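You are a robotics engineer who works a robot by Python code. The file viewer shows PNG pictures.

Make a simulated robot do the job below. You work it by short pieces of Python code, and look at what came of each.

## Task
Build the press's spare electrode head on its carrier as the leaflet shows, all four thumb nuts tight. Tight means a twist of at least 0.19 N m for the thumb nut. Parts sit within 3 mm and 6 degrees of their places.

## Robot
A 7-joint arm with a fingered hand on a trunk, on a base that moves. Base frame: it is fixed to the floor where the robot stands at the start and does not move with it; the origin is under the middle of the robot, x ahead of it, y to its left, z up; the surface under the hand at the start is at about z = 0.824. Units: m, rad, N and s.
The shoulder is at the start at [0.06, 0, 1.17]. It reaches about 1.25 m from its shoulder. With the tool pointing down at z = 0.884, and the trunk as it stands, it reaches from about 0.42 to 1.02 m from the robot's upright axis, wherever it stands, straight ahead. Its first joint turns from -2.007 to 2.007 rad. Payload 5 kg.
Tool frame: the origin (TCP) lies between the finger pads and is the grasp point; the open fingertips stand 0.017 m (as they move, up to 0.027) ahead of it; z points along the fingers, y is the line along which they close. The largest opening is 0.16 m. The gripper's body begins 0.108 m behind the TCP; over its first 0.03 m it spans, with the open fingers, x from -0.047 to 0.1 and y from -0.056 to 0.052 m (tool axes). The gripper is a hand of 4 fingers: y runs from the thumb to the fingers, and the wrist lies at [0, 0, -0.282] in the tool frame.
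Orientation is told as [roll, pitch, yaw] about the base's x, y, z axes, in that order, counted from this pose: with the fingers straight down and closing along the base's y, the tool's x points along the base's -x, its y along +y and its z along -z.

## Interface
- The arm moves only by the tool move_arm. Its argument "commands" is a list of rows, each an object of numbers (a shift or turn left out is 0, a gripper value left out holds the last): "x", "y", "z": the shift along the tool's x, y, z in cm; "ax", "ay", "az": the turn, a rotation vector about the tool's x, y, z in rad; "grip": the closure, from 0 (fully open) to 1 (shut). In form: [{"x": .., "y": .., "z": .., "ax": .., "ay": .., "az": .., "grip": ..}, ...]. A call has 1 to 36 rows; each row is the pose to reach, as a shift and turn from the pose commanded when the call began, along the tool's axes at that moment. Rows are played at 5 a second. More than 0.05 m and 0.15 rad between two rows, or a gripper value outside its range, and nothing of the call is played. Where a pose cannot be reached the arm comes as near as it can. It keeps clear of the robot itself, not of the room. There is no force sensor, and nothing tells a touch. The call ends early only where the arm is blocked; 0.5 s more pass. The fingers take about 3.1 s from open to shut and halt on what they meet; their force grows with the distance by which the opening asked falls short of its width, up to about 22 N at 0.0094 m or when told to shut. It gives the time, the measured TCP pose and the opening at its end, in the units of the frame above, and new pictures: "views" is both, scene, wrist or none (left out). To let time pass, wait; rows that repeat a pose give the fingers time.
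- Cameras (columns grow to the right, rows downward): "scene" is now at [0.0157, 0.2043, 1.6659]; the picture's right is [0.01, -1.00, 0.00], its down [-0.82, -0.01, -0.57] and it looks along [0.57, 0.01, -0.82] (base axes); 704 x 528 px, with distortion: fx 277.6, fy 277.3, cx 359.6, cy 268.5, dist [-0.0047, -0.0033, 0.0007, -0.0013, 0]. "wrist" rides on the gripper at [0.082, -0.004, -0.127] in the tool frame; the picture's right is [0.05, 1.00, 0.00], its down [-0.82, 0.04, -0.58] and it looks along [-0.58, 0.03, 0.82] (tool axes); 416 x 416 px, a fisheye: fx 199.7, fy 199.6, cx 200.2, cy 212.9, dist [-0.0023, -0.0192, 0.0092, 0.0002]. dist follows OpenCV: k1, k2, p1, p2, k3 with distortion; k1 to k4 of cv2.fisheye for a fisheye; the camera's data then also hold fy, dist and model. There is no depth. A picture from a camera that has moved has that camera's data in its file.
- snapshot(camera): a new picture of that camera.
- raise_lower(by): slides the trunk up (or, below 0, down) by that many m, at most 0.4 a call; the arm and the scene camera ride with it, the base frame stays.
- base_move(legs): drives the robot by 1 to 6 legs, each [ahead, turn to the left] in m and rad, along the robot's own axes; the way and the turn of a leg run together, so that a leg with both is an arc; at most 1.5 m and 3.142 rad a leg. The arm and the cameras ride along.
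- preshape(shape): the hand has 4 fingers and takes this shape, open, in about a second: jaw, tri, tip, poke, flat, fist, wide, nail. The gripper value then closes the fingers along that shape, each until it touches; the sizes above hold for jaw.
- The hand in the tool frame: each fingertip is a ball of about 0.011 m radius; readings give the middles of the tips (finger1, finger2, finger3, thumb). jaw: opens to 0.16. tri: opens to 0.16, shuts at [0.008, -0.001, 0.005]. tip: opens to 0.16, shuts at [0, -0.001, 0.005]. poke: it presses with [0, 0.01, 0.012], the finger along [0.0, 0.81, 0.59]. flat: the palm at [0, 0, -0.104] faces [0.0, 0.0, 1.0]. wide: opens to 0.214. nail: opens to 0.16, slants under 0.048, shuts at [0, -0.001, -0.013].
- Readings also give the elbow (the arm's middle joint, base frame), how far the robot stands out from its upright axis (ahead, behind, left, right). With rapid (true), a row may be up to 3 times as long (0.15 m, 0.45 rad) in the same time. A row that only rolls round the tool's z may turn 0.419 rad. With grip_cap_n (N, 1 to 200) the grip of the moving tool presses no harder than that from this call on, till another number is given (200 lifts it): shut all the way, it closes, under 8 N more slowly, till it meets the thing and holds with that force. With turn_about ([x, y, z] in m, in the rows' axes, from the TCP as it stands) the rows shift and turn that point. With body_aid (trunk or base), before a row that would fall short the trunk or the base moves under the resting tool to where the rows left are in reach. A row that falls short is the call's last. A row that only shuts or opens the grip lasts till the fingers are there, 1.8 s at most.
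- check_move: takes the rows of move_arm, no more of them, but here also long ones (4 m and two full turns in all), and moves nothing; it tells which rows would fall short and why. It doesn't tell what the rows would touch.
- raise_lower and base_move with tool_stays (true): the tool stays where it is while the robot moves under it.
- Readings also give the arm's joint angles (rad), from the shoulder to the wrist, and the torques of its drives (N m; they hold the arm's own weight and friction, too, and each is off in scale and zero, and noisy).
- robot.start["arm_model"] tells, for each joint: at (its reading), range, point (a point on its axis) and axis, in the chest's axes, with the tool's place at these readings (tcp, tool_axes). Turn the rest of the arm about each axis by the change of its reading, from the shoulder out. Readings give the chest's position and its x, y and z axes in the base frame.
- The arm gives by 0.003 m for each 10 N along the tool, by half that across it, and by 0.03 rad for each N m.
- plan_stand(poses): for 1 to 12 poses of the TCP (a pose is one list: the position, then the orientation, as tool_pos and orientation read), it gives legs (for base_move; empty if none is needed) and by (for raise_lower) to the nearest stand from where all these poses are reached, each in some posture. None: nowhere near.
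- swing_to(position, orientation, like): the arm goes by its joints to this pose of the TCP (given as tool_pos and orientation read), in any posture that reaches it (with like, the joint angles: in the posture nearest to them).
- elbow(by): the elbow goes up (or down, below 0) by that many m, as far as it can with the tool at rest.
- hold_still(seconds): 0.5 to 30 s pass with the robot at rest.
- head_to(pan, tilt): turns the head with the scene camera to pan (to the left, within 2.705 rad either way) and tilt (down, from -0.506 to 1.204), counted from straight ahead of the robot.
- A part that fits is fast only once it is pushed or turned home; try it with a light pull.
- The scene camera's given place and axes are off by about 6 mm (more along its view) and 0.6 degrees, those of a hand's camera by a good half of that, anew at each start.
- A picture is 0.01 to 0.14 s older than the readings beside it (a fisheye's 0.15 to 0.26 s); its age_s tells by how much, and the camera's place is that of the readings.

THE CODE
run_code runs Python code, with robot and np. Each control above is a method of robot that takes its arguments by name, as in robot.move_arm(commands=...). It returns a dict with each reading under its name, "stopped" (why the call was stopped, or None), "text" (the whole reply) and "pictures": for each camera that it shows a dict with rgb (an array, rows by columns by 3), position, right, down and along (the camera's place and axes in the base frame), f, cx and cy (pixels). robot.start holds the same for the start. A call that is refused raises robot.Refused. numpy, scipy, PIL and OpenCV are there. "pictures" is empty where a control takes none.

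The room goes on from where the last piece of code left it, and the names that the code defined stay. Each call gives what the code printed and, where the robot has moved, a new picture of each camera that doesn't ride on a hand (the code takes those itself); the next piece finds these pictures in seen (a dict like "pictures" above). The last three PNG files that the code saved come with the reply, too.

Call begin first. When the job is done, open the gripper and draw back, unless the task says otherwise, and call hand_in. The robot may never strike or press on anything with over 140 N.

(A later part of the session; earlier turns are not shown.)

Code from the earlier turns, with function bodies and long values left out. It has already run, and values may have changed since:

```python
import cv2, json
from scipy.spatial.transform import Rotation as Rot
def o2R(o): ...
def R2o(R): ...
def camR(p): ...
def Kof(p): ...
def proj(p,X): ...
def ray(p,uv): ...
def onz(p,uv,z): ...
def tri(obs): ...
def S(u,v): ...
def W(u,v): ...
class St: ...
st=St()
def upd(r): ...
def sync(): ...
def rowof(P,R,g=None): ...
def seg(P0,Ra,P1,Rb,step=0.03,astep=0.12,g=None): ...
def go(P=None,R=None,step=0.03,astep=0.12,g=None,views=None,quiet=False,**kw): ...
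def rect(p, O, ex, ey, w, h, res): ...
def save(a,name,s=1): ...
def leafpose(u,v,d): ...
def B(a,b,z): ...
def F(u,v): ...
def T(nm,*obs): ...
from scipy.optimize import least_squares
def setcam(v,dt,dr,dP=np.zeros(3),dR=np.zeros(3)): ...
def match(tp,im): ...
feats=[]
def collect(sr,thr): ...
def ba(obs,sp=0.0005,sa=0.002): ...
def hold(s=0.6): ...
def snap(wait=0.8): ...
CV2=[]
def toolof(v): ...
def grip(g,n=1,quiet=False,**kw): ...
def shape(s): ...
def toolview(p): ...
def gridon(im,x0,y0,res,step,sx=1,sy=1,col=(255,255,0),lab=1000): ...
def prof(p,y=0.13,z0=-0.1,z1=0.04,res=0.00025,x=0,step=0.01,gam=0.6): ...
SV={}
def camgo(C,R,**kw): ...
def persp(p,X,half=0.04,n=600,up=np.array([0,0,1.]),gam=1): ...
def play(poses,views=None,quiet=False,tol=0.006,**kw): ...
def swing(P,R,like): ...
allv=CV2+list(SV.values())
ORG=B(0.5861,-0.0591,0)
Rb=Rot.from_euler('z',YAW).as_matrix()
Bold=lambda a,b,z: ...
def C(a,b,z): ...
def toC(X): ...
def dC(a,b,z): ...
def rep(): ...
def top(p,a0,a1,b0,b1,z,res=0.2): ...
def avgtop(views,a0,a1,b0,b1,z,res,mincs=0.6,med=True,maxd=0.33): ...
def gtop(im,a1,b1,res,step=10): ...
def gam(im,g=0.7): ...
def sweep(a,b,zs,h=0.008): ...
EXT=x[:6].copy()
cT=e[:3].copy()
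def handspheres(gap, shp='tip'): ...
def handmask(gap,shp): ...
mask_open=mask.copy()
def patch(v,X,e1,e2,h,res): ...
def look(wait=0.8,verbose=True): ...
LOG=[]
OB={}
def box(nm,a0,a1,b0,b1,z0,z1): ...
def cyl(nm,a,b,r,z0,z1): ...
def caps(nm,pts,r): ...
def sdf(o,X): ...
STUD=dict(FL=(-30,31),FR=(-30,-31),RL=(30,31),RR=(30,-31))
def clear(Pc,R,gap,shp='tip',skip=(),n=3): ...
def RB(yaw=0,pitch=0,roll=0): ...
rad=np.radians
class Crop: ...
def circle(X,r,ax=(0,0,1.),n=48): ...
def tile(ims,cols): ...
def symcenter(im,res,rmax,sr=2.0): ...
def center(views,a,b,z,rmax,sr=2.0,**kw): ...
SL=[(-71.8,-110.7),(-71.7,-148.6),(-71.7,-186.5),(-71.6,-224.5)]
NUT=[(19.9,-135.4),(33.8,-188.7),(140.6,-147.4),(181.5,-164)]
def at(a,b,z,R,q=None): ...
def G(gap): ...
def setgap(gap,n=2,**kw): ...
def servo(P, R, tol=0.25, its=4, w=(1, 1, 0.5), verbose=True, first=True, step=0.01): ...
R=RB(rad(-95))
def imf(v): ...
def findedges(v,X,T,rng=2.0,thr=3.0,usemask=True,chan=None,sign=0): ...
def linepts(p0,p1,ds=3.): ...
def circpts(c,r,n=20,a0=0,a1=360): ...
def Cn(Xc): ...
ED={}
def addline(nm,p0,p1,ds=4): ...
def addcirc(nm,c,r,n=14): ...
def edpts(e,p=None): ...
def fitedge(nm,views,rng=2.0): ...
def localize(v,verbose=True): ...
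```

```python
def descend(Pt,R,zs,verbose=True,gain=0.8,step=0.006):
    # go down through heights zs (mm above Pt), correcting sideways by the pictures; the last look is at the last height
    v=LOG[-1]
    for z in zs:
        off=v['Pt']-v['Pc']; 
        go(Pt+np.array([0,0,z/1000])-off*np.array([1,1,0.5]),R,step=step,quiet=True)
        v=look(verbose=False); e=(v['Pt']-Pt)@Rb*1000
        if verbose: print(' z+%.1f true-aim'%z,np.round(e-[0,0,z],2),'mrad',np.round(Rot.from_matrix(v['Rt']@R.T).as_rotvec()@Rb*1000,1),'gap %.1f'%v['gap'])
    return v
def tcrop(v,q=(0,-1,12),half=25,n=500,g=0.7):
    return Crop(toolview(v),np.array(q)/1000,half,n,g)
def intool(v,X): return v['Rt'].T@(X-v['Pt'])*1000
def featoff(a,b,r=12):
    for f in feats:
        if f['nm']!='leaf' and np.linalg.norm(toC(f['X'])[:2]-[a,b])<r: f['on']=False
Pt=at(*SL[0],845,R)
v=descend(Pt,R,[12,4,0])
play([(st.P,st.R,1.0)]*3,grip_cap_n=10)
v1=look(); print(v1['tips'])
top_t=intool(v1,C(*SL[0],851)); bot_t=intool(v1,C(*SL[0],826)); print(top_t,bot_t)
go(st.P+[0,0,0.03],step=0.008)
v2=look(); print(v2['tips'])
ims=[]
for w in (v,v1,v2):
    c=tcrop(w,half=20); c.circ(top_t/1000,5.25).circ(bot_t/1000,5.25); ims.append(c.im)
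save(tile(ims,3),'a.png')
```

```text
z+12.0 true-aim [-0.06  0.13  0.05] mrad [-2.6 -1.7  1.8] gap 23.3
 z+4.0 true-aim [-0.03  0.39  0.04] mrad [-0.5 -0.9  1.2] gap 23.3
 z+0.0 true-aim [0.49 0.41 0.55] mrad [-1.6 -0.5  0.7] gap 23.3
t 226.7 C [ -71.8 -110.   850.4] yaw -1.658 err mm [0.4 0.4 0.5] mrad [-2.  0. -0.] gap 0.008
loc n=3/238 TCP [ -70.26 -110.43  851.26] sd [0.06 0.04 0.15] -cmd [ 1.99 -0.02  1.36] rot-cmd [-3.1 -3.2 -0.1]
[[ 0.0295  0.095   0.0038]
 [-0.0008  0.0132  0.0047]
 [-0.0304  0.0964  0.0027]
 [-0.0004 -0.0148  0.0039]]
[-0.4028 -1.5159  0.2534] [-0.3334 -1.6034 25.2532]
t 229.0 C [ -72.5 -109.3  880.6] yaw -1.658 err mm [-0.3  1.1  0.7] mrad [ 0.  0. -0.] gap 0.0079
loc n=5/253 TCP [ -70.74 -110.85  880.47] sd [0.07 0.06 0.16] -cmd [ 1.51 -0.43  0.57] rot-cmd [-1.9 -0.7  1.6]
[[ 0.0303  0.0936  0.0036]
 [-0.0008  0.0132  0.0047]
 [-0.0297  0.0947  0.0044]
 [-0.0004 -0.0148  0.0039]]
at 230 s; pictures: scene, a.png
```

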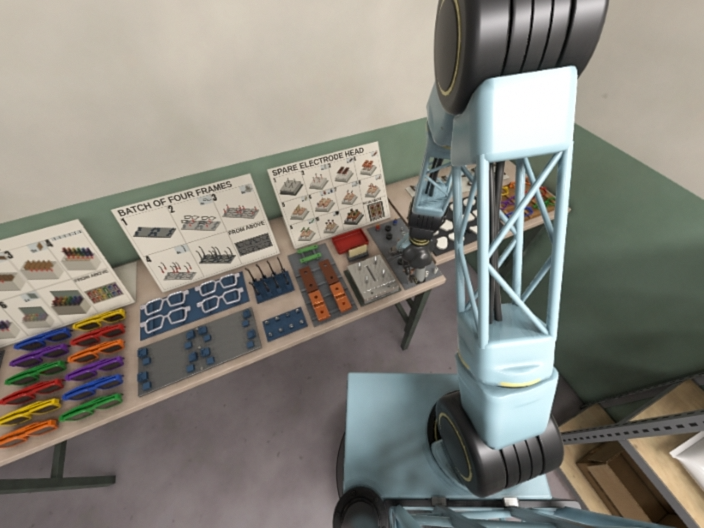

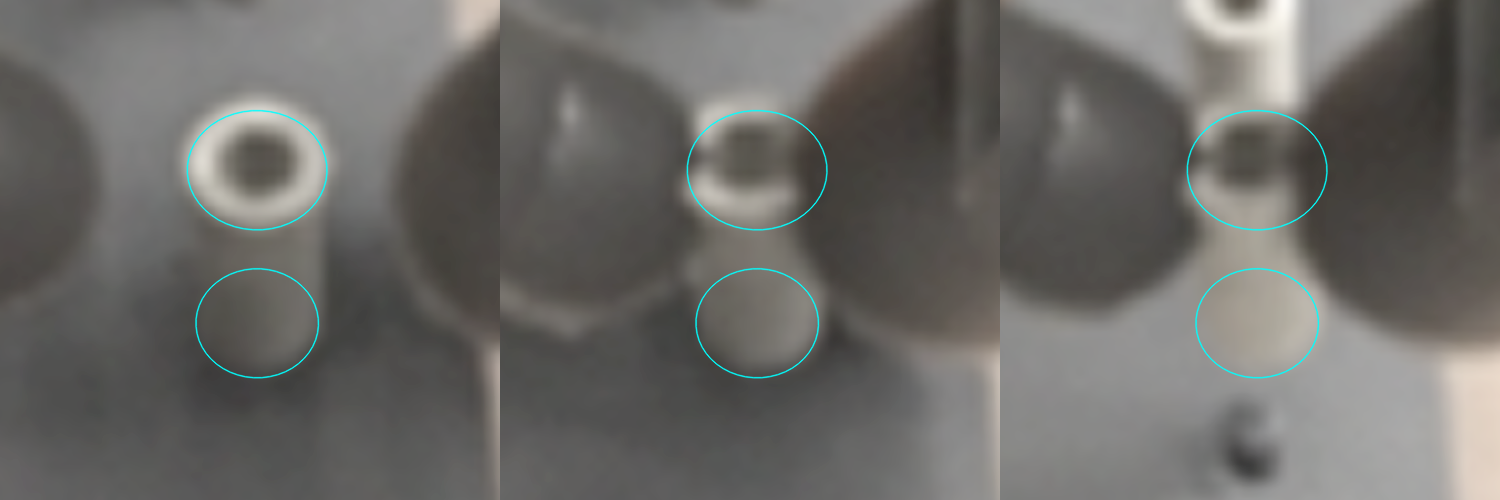

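```python
ims=[]
for w in (v,v1,v2):
    c=Crop(w,C(*NUT[0],840),40,500); c.circ(C(*NUT[0],846.5),12.6); ims.append(c.im)
save(tile(ims,3),'a.png')
save(np.hstack([w['rgb'][::-1,::-1] for w in (v1,v2)]),'b.png',2)
```

```text
at 230 s; pictures: a.png, b.png
```

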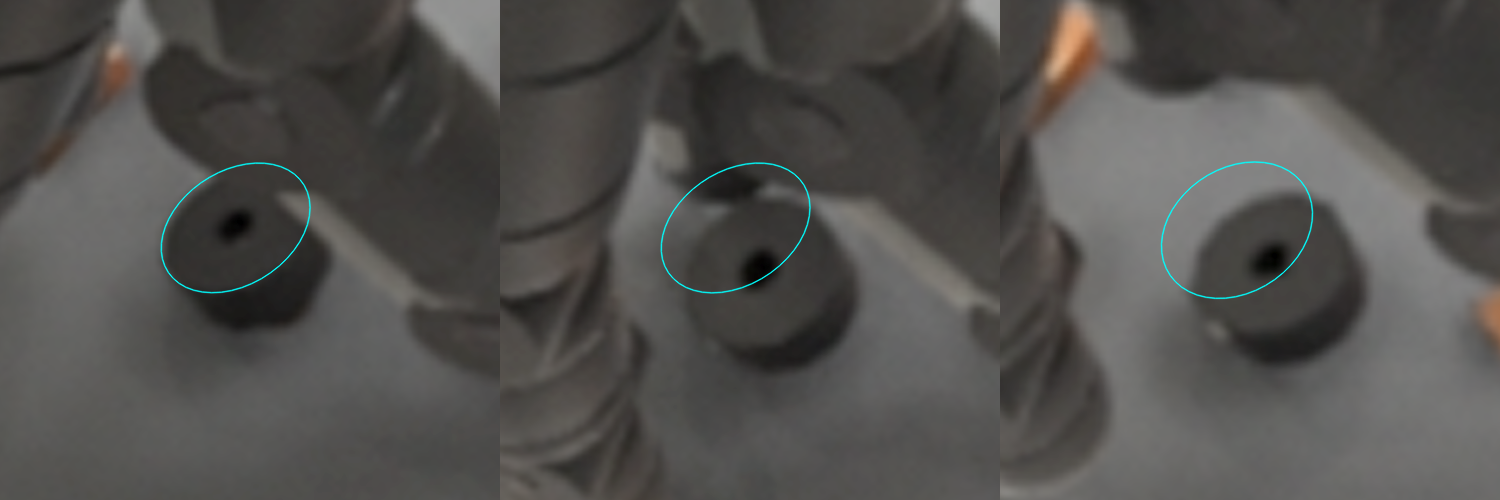

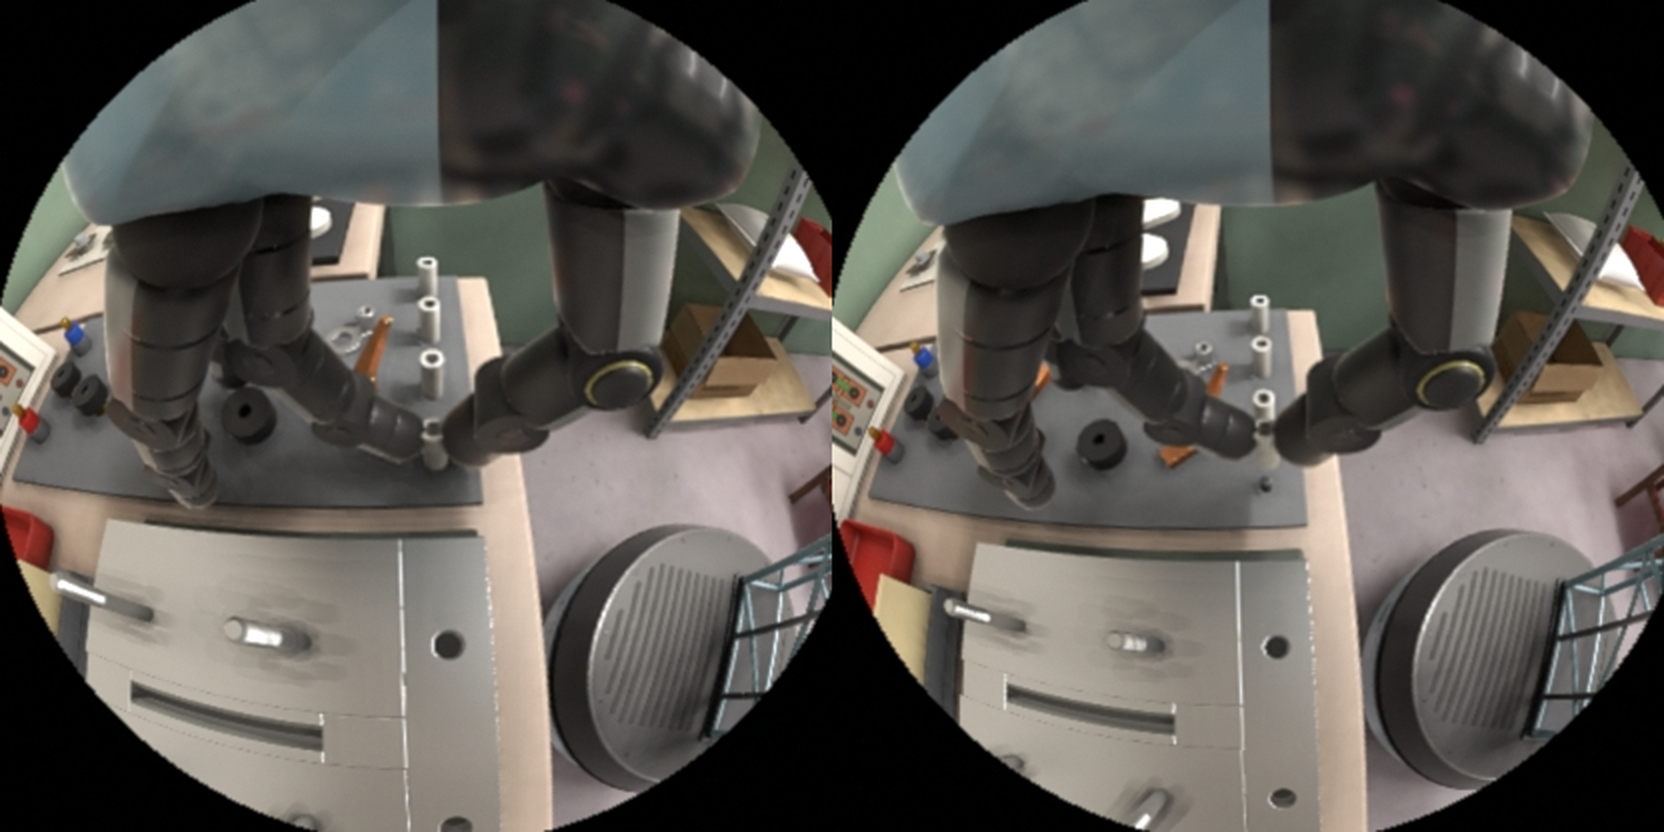

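```python
featoff(*NUT[0]); NUT[0]=(17,-128); cyl('nut0',*NUT[0],12.7,826,846.5); OB.pop('sl0')
for k in (1,2):
    for r_ in (5.3,3.2):
        addcirc('tmp',(*SL[k],851.5),r_,24); e=fitedge('tmp',[w for w in allv if np.linalg.norm(w['position']-C(*SL[k],851))<0.24],1.2); print(k,np.round(e['p'],2),e['sd'])
ED.pop('tmp')
_hs=handspheres
def handspheres(gap,shp='tip',idle='both'):
    S,nm=_hs(gap,shp); ex=[];en=[]
    for x_ in {'tip':(-30,30),'tri':(-30,),'jaw':()}[shp]:
        for pts in ([(x_,110,-3),(x_,96,-28),(x_,74,-63)],[(x_,92,5),(x_,85,-22),(x_,70,-60)]):
            for p0,p1 in zip(pts[:-1],pts[1:]):
                for t in np.linspace(0,1,5): ex.append((*(np.array(p0)*(1-t)+np.array(p1)*t),11.5)); en.append('j%d'%x_)
    return (np.vstack([S,ex]) if ex else S),nm+en
for k in STUD:
    print(k,[(y_,clear((*STUD[k],886),RB(rad(y_)),20,skip=['stud'+k,'carrier'],n=1)[0]) for y_ in (-150,-135,-120,-60,-45,-30,30,45)])
go(st.P+[0,0,0.07])
R=RB(rad(-45)); go(at(*STUD['FR'],950,R),R)
v=look()
ims=[tcrop(v,half=20,n=700).circ(np.array([-1.2,-0.9,-0.7])/1000,3.2).circ(np.array([-0.7,-1.6,25.3])/1000,5.25).im, Crop(v,C(*STUD['FR'],910),30,700).circ(C(*STUD['FR'],906),3).im]
save(tile(ims,2),'a.png')
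```

```text
1 [ -71.48 -148.69  850.72    5.33] 0.14089921196657568
1 [ -71.54 -148.51  851.27    2.86] 0.16038991479901213
2 [ -71.5  -186.7   850.81    5.31] 0.1580815258246307
2 [ -71.47 -186.74  850.89    3.17] 0.14534085764774093
FL [(-150, (-5.4, 'studRR', 'j30')), (-135, (14.1, 'studRR', 'j-30')), (-120, (-7.9, 'studRR', 'j-30')), (-60, (16.0, 'studRL', 'f0')), (-45, (19.5, 'blR', 'j30')), (-30, (17.9, 'studFR', 'th')), (30, (17.9, 'studFR', 'th')), (45, (19.5, 'blR', 'j-30'))]
FR [(-150, (17.9, 'studFL', 'th')), (-135, (23.0, 'nut0', 'j-30')), (-120, (16.0, 'studRR', 'f0')), (-60, (-7.9, 'studRL', 'j30')), (-45, (14.1, 'studRL', 'j30')), (-30, (-5.4, 'studRL', 'j-30')), (30, (14.8, 'studFL', 'j-30')), (45, (26.6, 'studFL', 'j-30'))]
RL [(-150, (-2.3, 'barrier', 'j30')), (-135, (-5.4, 'barrier', 'j30')), (-120, (-0.1, 'barrier', 'j30')), (-60, (6.6, 'barrier', 'j-30')), (-45, (25.6, 'studFR', 'th')), (-30, (17.9, 'studRR', 'th')), (30, (17.9, 'studRR', 'th')), (45, (19.5, 'blR', 'j-30'))]
RR [(-150, (17.9, 'studRL', 'th')), (-135, (14.0, 'e1', 'j-30')), (-120, (7.3, 'barrier', 'j30')), (-60, (-0.1, 'barrier', 'j-30')), (-45, (-5.4, 'barrier', 'j-30')), (-30, (-2.3, 'barrier', 'j-30')), (30, (-5.4, 'studFL', 'j30')), (45, (14.1, 'studFL', 'j-30'))]
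t 230.8 C [ -71.4 -110.7  950.2] yaw -1.658 err mm [ 0.8 -0.3  0.3] mrad [-0. -1. -0.] gap 0.0078
t 232.8 C [-28.9 -31.  955. ] yaw -0.788 err mm [ 0.4 -0.7  0. ] mrad [ 4. -3. -3.] gap 0.0078
loc n=13/372 TCP [-27.6  -30.57 954.75] sd [0.09 0.08 0.13] -cmd [ 1.69 -0.28 -0.25] rot-cmd [ 3.3 -1.3 -0.7]
at 234 s; pictures: scene, a.png
```

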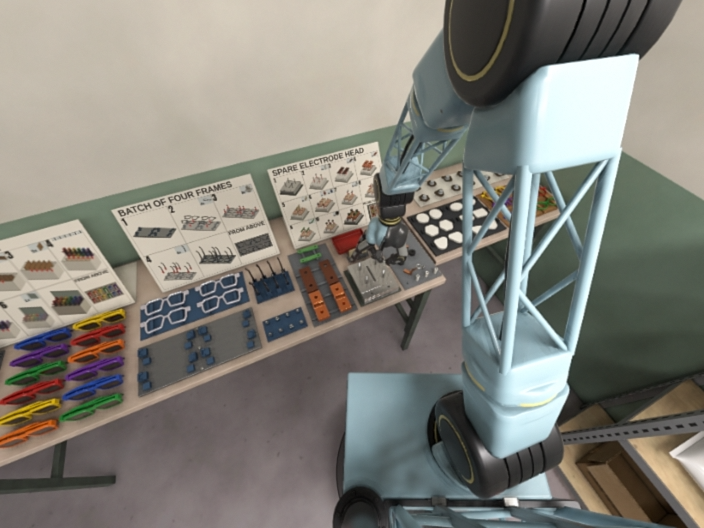

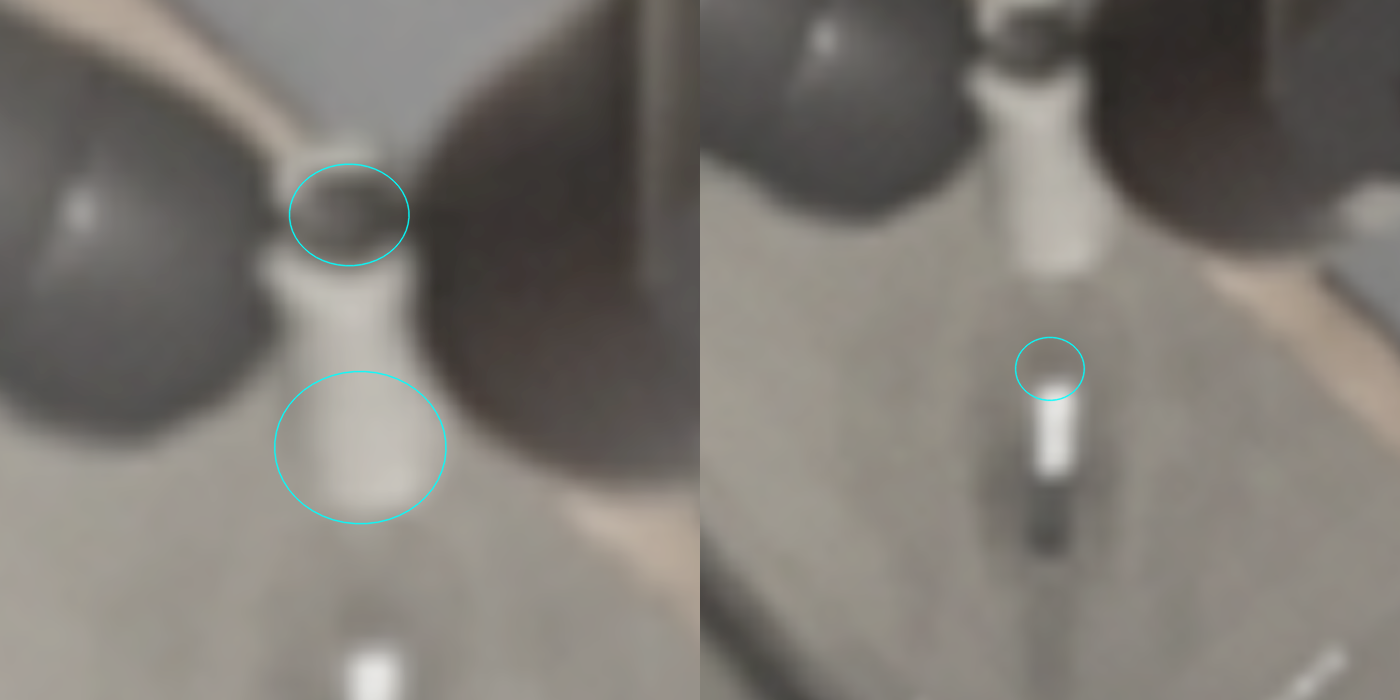

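```python
print(clear((160,32,930),R,10))
go(at(160,32,930,R),R)
v=look()
def fitsleeve(v,ztop,L=25,r=5.25,p0=(-0.8,-1,-0.5,-1.3),chan=(-0.3,0.65,0.65)):
    tv=toolview(v); p=np.array(p0,float)
    def model(p):
        T_=np.array([p[0],p[1],ztop]); Bt=np.array([p[2],p[3],ztop+L]); X=[];Tn=[]
        for c,rr,a0,a1,n in [(Bt,r,-75,75,14),(T_,r,150,210,6),(T_,3.1,-50,50,6),(T_,3.1,130,230,6)]:
            x_,t_=circpts(c,rr,n,a0,a1); X.append(x_);Tn.append(t_)
        for s in(-1,1):
            x_,t_=linepts(Bt+[0,s*r,0],Bt*0.8+T_*0.2+[0,s*r,0],1.2); X.append(x_);Tn.append(t_)
        return np.vstack(X)/1000,np.vstack(Tn)
    for rng in(2,1.25,1):
        X,T_=model(p); u,nr,ok,g=findedges(tv,X,T_,rng,thr=4,usemask=False)
        s=least_squares(lambda q:((proj(tv,model(q)[0])-u)*nr).sum(1)[ok],p,loss='cauchy',f_scale=0.25); p=s.x
    c=tcrop(v,half=18,n=700); c.circ(np.array([p[0],p[1],ztop])/1000,3.1).circ(np.array([p[0],p[1],ztop])/1000,r).circ(np.array([p[2],p[3],ztop+L])/1000,r)
    for uu in u[ok]: cv2.circle(c.im,tuple(np.round(c.px(cT+ray(tv,uu)*0.15)[0]).astype(int)),2,(255,255,0),-1)
    print('sleeve top',np.round(p[:2],2),'bottom',np.round(p[2:],2),'res',np.round(np.median(np.abs(s.fun)),2)); return np.array([p[0],p[1],ztop]),np.array([p[2],p[3],ztop+L]),c.im
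tt,bt,im=fitsleeve(v,0.25); save(im,'a.png')
```

```text
[(27.4, 'leaflet', 'i-30'), (49.1, 'barrier', 'th'), (67.0, 'tray', 'f0')]
t 235.4 C [162.7  32.8 935.7] yaw -0.787 err mm [2.  0.1 0.7] mrad [ 1.  4. -2.] gap 0.0078
loc n=24/288 TCP [163.14  32.24 937.11] sd [0.08 0.06 0.06] -cmd [ 2.43 -0.46  2.11] rot-cmd [ 4.4 -1.  -2.1]
sleeve top [-1.42  0.15] bottom [-1.45 -2.38] res 0.09
at 236 s; pictures: scene, a.png
```

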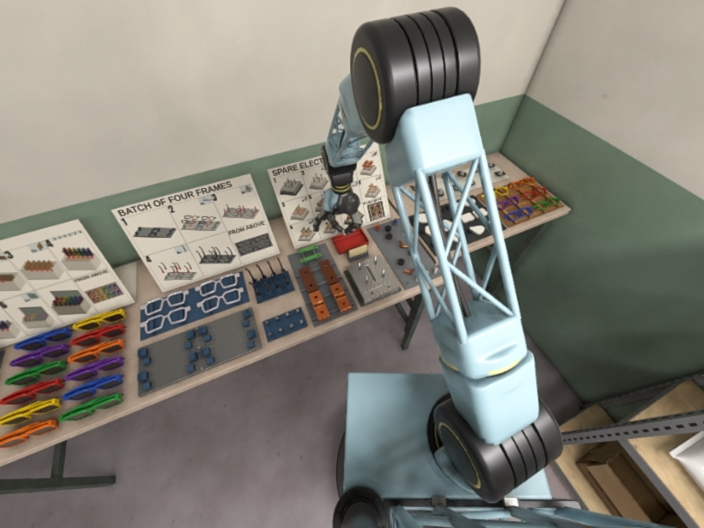

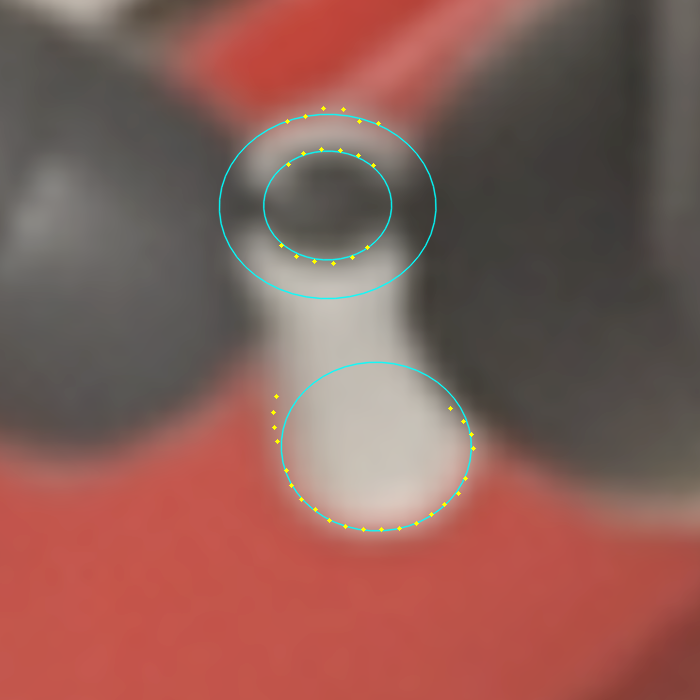

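```python
v=look(3); tt,bt,im=fitsleeve(v,0.25,p0=(*tt[:2],*bt[:2]))
def upright(ax,yaw):
    # tool rotation that sets the tool-frame direction ax straight down
    ax=np.array(ax,float)/np.linalg.norm(ax); w=np.cross(ax,[0,0,1.]); s=np.linalg.norm(w)
    return RB(yaw)@Rot.from_rotvec(w/(s+1e-12)*np.arcsin(s)).as_matrix()
R=upright((bt-tt)*[1,0.85,1],rad(-45)); print(R2o(R))
Pt=at(*STUD['FR'],908,R,bt)
print(clear(toC(Pt)-[0,0,47],R,10,skip=['studFR','carrier']))
go(Pt+[0,0,0.025],R); look()
v=descend(Pt,R,[12,6,2])
c=Crop(v,C(*STUD['FR'],912),22,700); c.circ(C(*STUD['FR'],906),3).circ(v['Pt']+v['Rt']@bt/1000,5.25,(255,255,0))
save(np.hstack([im,c.im]),'a.png')
```

```text
loc n=24/289 TCP [163.1   32.13 937.16] sd [0.08 0.06 0.06] -cmd [ 2.4  -0.58  2.16] rot-cmd [ 4.3 -1.1 -2.2]
sleeve top [-1.42  0.14] bottom [-1.42 -2.48] res 0.11
[ 0.0885  0.0001 -0.3503]
[(15.5, 'studRL', 'j-30'), (26.2, 'studFL', 'j30'), (27.9, 'studRR', 'j-30')]
t 241.0 C [-30.6 -30.2 955.6] yaw -0.785 err mm [ 0.2 -0.4 -2.8] mrad [ 4. -3.  0.] gap 0.0077
loc n=16/389 TCP [-30.05 -29.66 956.07] sd [0.09 0.08 0.13] -cmd [ 0.79  0.17 -2.3 ] rot-cmd [ 2.3 -1.4  0.6]
 z+12.0 true-aim [-0.51 -0.11 -0.03] mrad [ 2.6 -1.4  0.3] gap 7.9
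 z+6.0 true-aim [-0.26 -0.03 -0.32] mrad [ 2.7 -1.3  0.4] gap 7.9
 z+2.0 true-aim [0.68 1.13 0.41] mrad [ 2.3 -0.4  0.4] gap 7.9
at 246 s; pictures: scene, a.png
```

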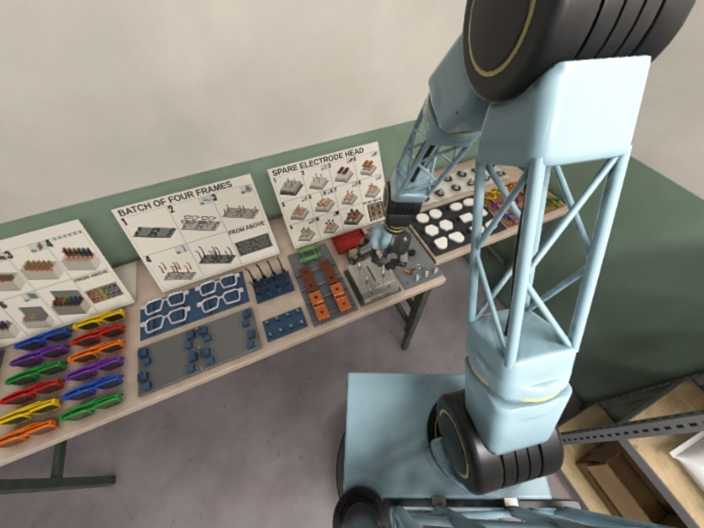

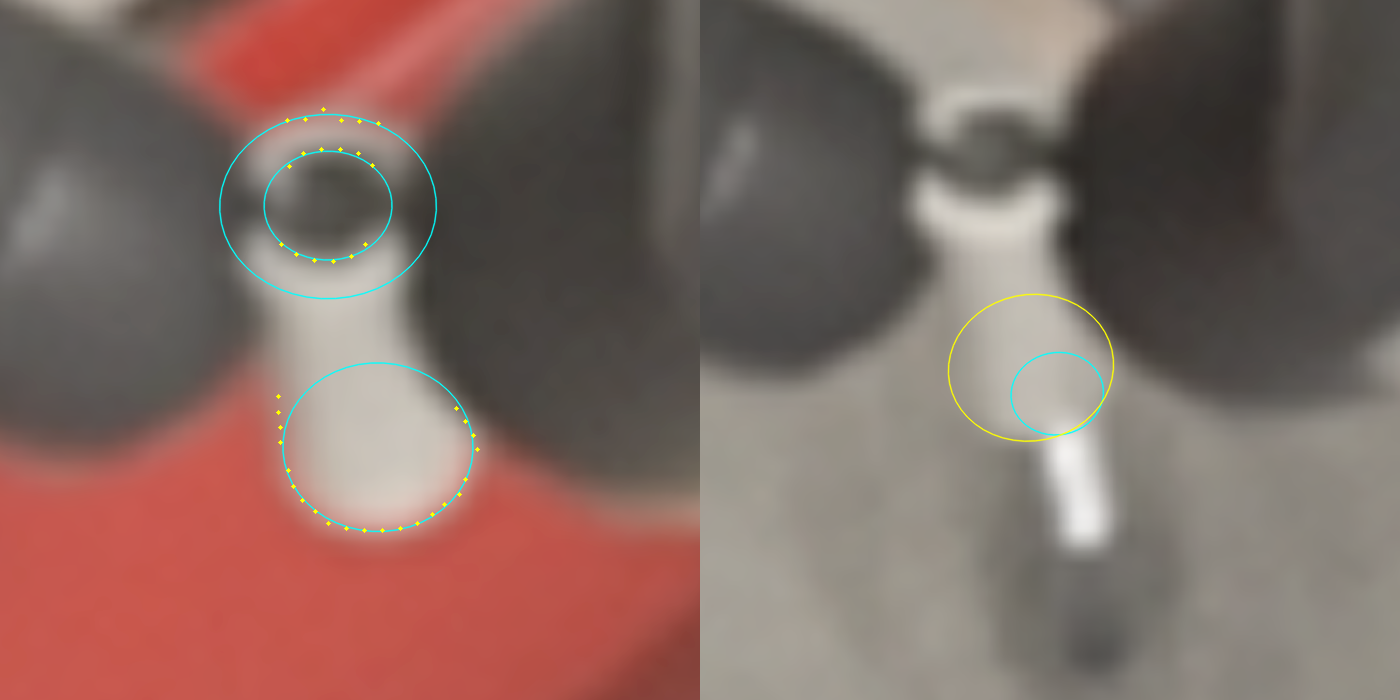

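```python
def trim(Pt,R,z,tol=0.3,its=6,verbose=True):
    v=LOG[-1]
    for i in range(its):
        e=(Pt+[0,0,z/1000]-v['Pt'])@Rb*1000
        if np.hypot(e[0],e[1])<tol: break
        d=e*[0.85,0.85,0.4]
        go(st.P+dC(*d),quiet=True); v=look(0.5,verbose=False)
        if verbose: print('  trim by',np.round(d,2),'->',np.round((v['Pt']-Pt)@Rb*1000-[0,0,z],2),v['q'])
    return v
v=trim(Pt,R,2)
ims=[]
for dz in (3,3,4):
    go(st.P-[0,0,dz/1000],step=0.001,quiet=True); v=look(verbose=False)
    print(np.round((v['Pt']-Pt)@Rb*1000,2),'-cmd',np.round((v['Pt']-v['Pc'])@Rb*1000,2),v['gap'],st.r['joint torques'])
    c=tcrop(v,q=(0,-1,18),half=20); c.circ(bt/1000,5.25).circ(tt/1000,3.1); ims.append(c.im)
save(tile(ims,3),'a.png')
```

```text
trim by [-0.58 -0.96 -0.16] -> [ 0.21 -0.04 -0.76] [-0.22, 0.424, 0.007, 2.251, 0.182, 0.426, -1.159]
[0.34 0.07 0.04] -cmd [0.94 1.07 0.75] 7.9 [0.79, -27.53, 0.71, -9.78, 0.23, -0.37, -0.66]
[ 0.01 -0.98 -3.84] -cmd [ 0.62  0.02 -0.13] 7.8 [0.24, -27.22, 0.17, -9.21, 0.15, -0.29, -0.57]
[ 0.37 -0.82 -7.54] -cmd [0.97 0.18 0.17] 7.8 [1.1, -28.1, 0.55, -10.03, 0.28, -0.37, -0.63]
at 252 s; pictures: scene, a.png
```

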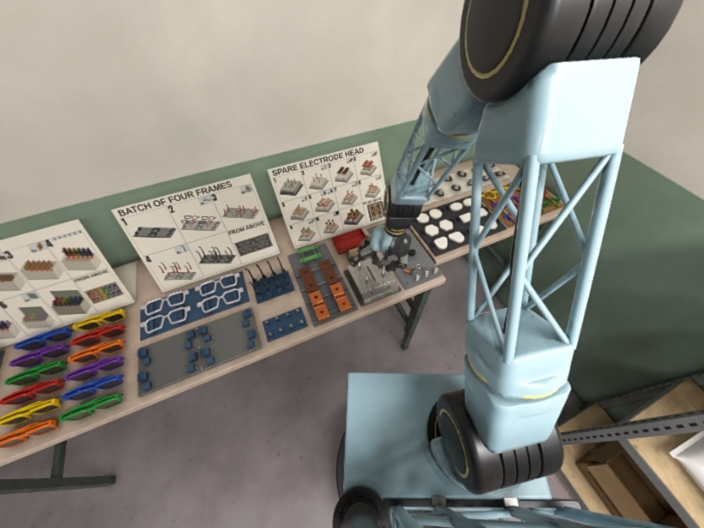

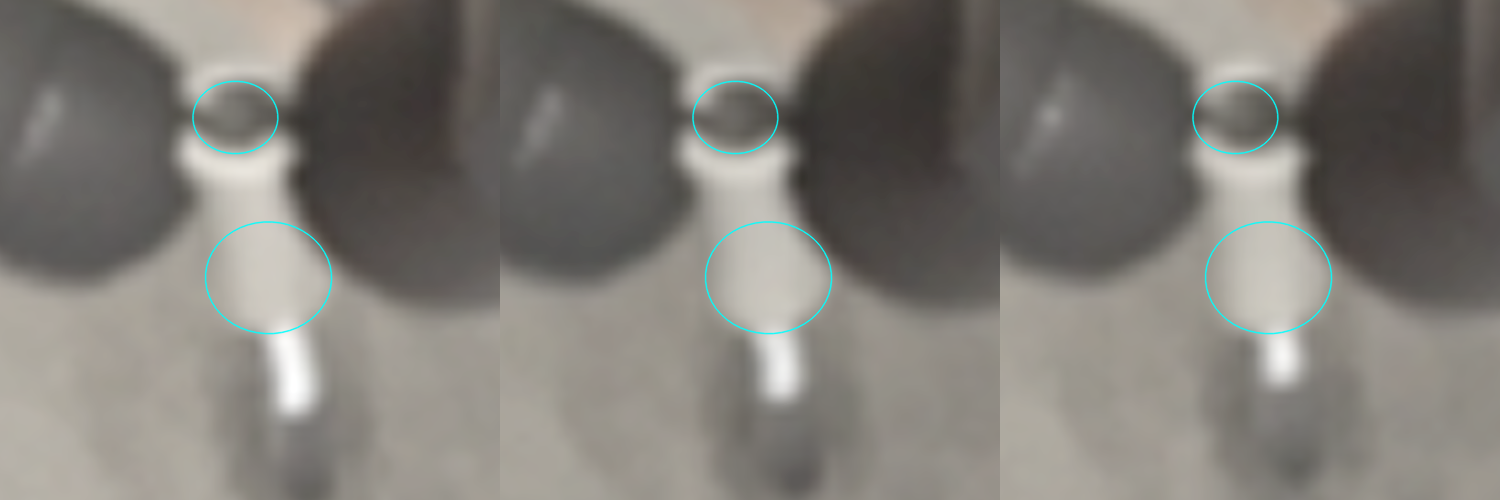

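```python
ims=[]
def lower(Pt,R,zs,step=0.002,crop=None,corr=0.5):
    ims=[]
    for z in zs:
        v=LOG[-1]; e=(v['Pt']-Pt)@Rb*1000; P=st.P-dC(e[0]*corr,e[1]*corr,0); P[2]=Pt[2]+z/1000
        go(P,step=step,quiet=True); v=look(0.6,verbose=False); e=(v['Pt']-Pt)@Rb*1000
        print(' cmd z%+.1f'%z,'true',np.round(e,2),'dz %.2f'%(e[2]-z),'mrad',np.round(Rot.from_matrix(v['Rt']@R.T).as_rotvec()@Rb*1000,1),'gap %.1f'%v['gap'],'tq',st.r['joint torques'][1:6:2])
        if crop: ims.append(crop(v))
        if e[2]-z>1.8: print('held up'); break
    return ims
cr=lambda v: tcrop(v,q=(0,-1,14),half=22,n=400).circ(bt/1000,5.25).im
ims=lower(Pt,R,[-16,-28,-40,-46.5],crop=cr); save(tile(ims,4),'a.png')
```

```text
cmd z-16.0 true [  0.32  -0.6  -15.59] dz 0.41 mrad [ 2.  -1.2  1.1] gap 7.9 tq [-27.68, -9.39, -0.45]
 cmd z-28.0 true [  0.65   0.08 -27.92] dz 0.08 mrad [ 1.9 -0.8  0.8] gap 7.8 tq [-28.29, -8.91, -0.4]
 cmd z-40.0 true [  0.34  -0.05 -39.37] dz 0.63 mrad [ 2.2 -0.6  0.9] gap 7.7 tq [-28.6, -8.09, -0.23]
 cmd z-46.5 true [  0.13  -0.29 -46.29] dz 0.21 mrad [ 1.4 -0.8  1. ] gap 7.6 tq [-28.82, -7.93, -0.24]
at 260 s; pictures: scene, a.png
```

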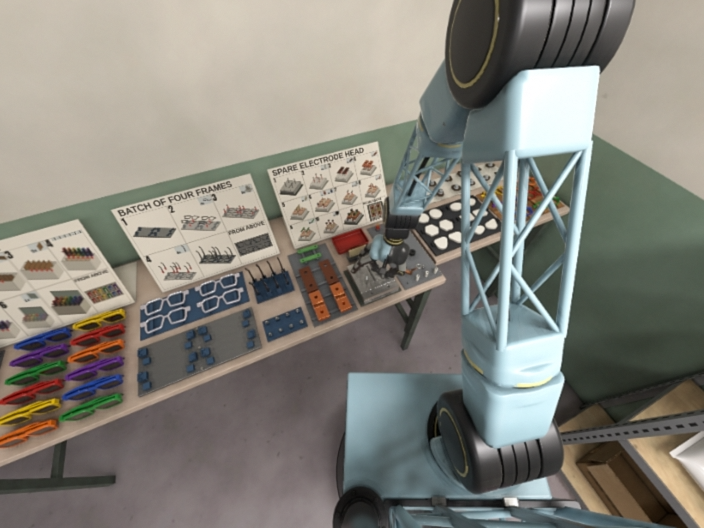

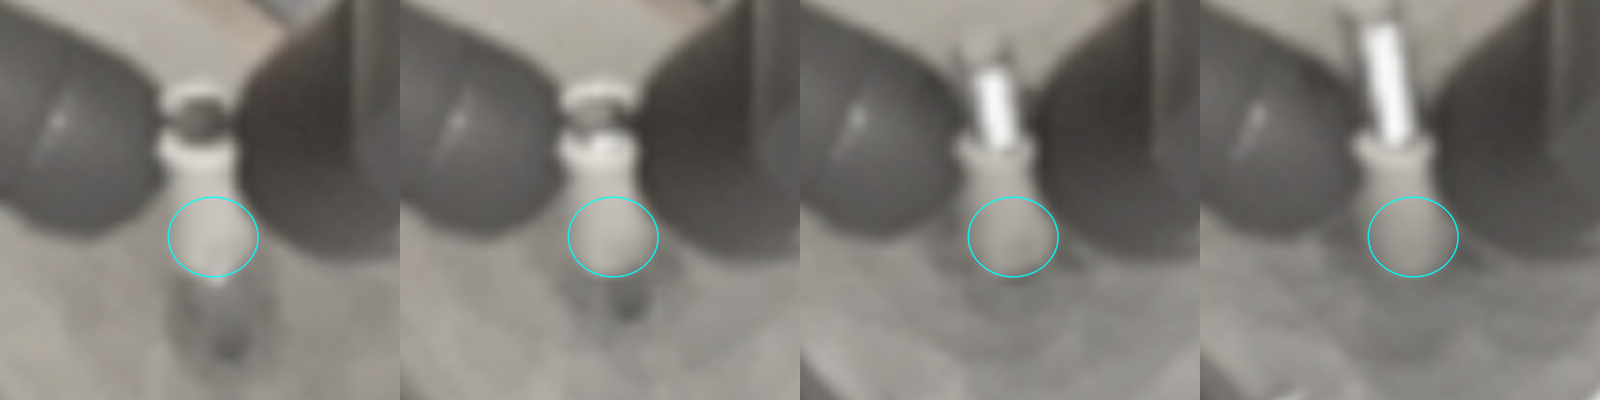

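```python
for g_,cap in [(1.0,5),(1.0,14),(G(6),14),(G(4),14)]:
    play([(st.P,st.R,g_)]*4,quiet=True,grip_cap_n=cap); hold(0.8); print(g_,cap,st.r['finger_gap'],st.r['fingertips'])
setgap(20,3)
go(st.P+[0,0,0.05],step=0.008); v=look()
cyl('slFR',*STUD['FR'],5.3,861,886.3)
c=Crop(v,C(*STUD['FR'],880),30,600).cyl(C(*STUD['FR'],861.3),C(*STUD['FR'],886.3),5.25); save(np.hstack([c.raw,c.im]),'a.png')
for k,sk in ((3,['sl3']),(2,['sl3','sl2']),(1,['sl1','sl2','sl3'])):
    print(k,[(y_,clear((*SL[k],850),RB(rad(y_)),20,skip=sk+['table'],n=1)[0]) for y_ in list(range(-270,76,15)) if clear((*SL[k],850),RB(rad(y_)),20,skip=sk+['table'],n=1)[0][0]>4])
```

```text
1.0 5 0.0073 [[0.0302, 0.098, 0.0022], [0.0005, 0.0134, 0.0062], [-0.03, 0.0992, 0.0021], [-0.0007, -0.0153, 0.0042]]
1.0 14 0.0065 [[0.0303, 0.0957, 0.0028], [0.0008, 0.0129, 0.0062], [-0.0298, 0.0952, 0.0043], [0.0009, -0.0136, 0.0033]]
0.9625 14 0.0068 [[0.0303, 0.0957, 0.0028], [0.0003, 0.0137, 0.0061], [-0.0298, 0.0952, 0.0043], [-0.0009, -0.0155, 0.0032]]
0.975 14 0.0067 [[0.0295, 0.0985, 0.003], [0.0, 0.0139, 0.0054], [-0.0302, 0.0964, 0.0027], [-0.0009, -0.0155, 0.0032]]
gap 0.02 [[0.0307, 0.125, -0.015], [0.0002, 0.0206, 0.0052], [-0.0298, 0.1242, -0.0148], [0.0004, -0.0224, 0.0042]]
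t 271.9 C [-31.7 -30.3 937. ] yaw -0.786 err mm [ 0.6 -0.1  0.1] mrad [ 3. -2. -1.] gap 0.02
loc n=15/388 TCP [-31.32 -30.06 936.89] sd [0.08 0.07 0.12] -cmd [0.96 0.07 0.02] rot-cmd [ 2.4 -0.7  0.6]
3 [(-270, (15.4, 'lug0', 'th')), (-255, (10.0, 'lug0', 'th')), (-240, (6.4, 'lug0', 'th')), (-225, (6.0, 'lug0', 'th')), (45, (6.1, 'lenses', 'th')), (60, (8.9, 'lenses', 'th')), (75, (13.8, 'lenses', 'th'))]
2 [(-255, (4.9, 'lug0', 'th')), (-240, (4.7, 'e0', 'th')), (45, (4.7, 'lug0', 'th'))]
1 [(-210, (6.3, 'e0', 'th')), (-195, (12.3, 'lenses', 'j30')), (45, (5.5, 'e0', 'th'))]
at 273 s; pictures: scene, a.png
```

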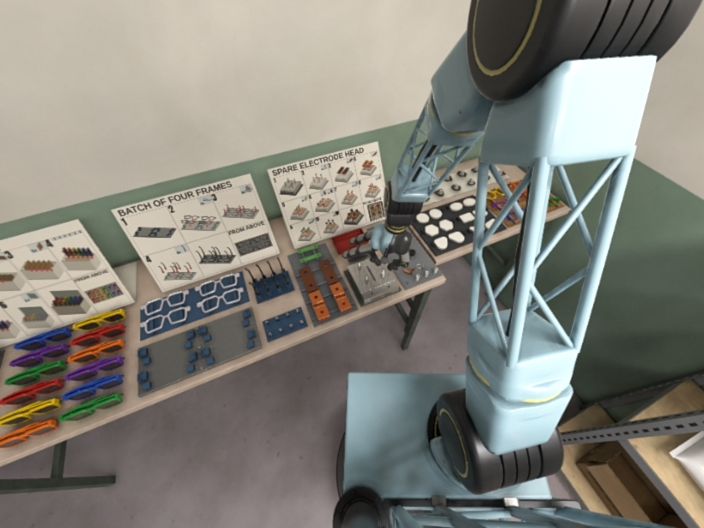

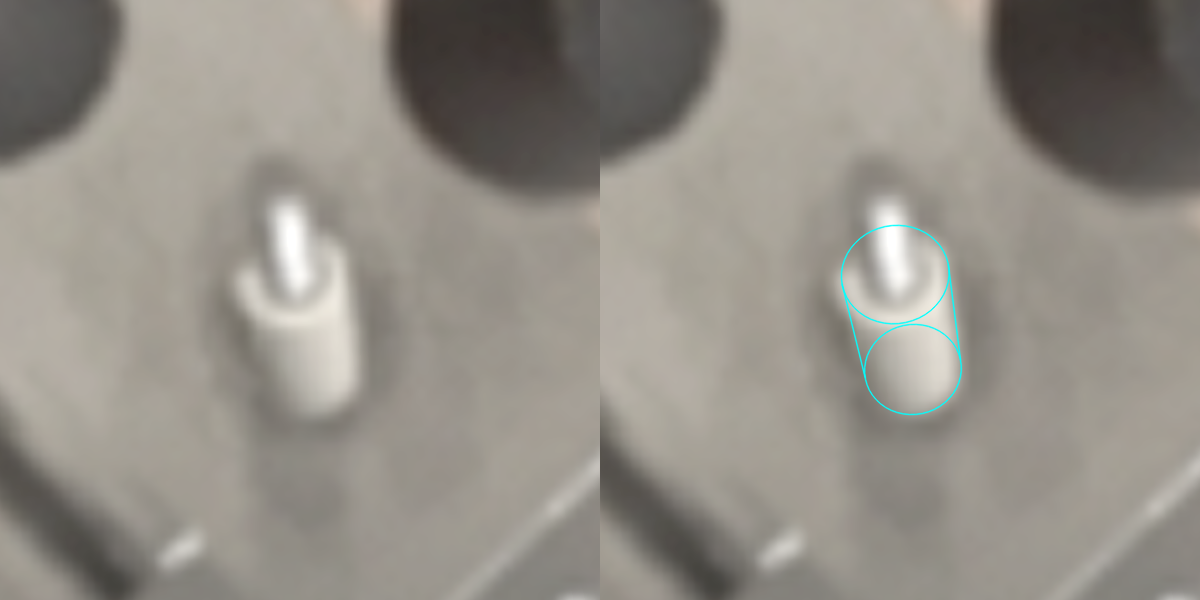

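```python
def vplane(p,c,dirv,u0,u1,z0,z1,res=0.1,step=5):
    # vertical plane through c (a,b), horizontal axis dirv
    dirv=np.array([*dirv,0.])/np.linalg.norm(dirv)
    im=rect(p,C(c[0]+dirv[0]*u0,c[1]+dirv[1]*u0,z1),Rb@dirv,np.array([0,0,-1.]),(u1-u0)/1000+1e-9,(z1-z0)/1000+1e-9,res/1000)
    return gridon(gam(im),u0,z1,res,step,1,-1,lab=1)
ims=[gtop(gam(avgtop(allv,-65,-10,-165,-110,z,0.1,maxd=0.27)),-10,-110,0.1,5) for z in (832,851,873)]
ims+=[gtop(gam(avgtop(allv,55,110,-200,-145,z,0.1,maxd=0.27)),110,-145,0.1,5) for z in (832,851,873)]
save(tile(ims,3),'a.png')
cs=[Crop(w,C(-38,-139,850),32,550,up=(0,0,1)) for w in (SV['a'],SV['d'],LOG[4])]+[Crop(w,C(83,-172,850),32,550,up=(0,0,1)) for w in (SV['b'],SV['f'],CV2[20])]
save(tile([c.im for c in cs],3),'b.png')
```

```text
at 273 s; pictures: a.png, b.png
```

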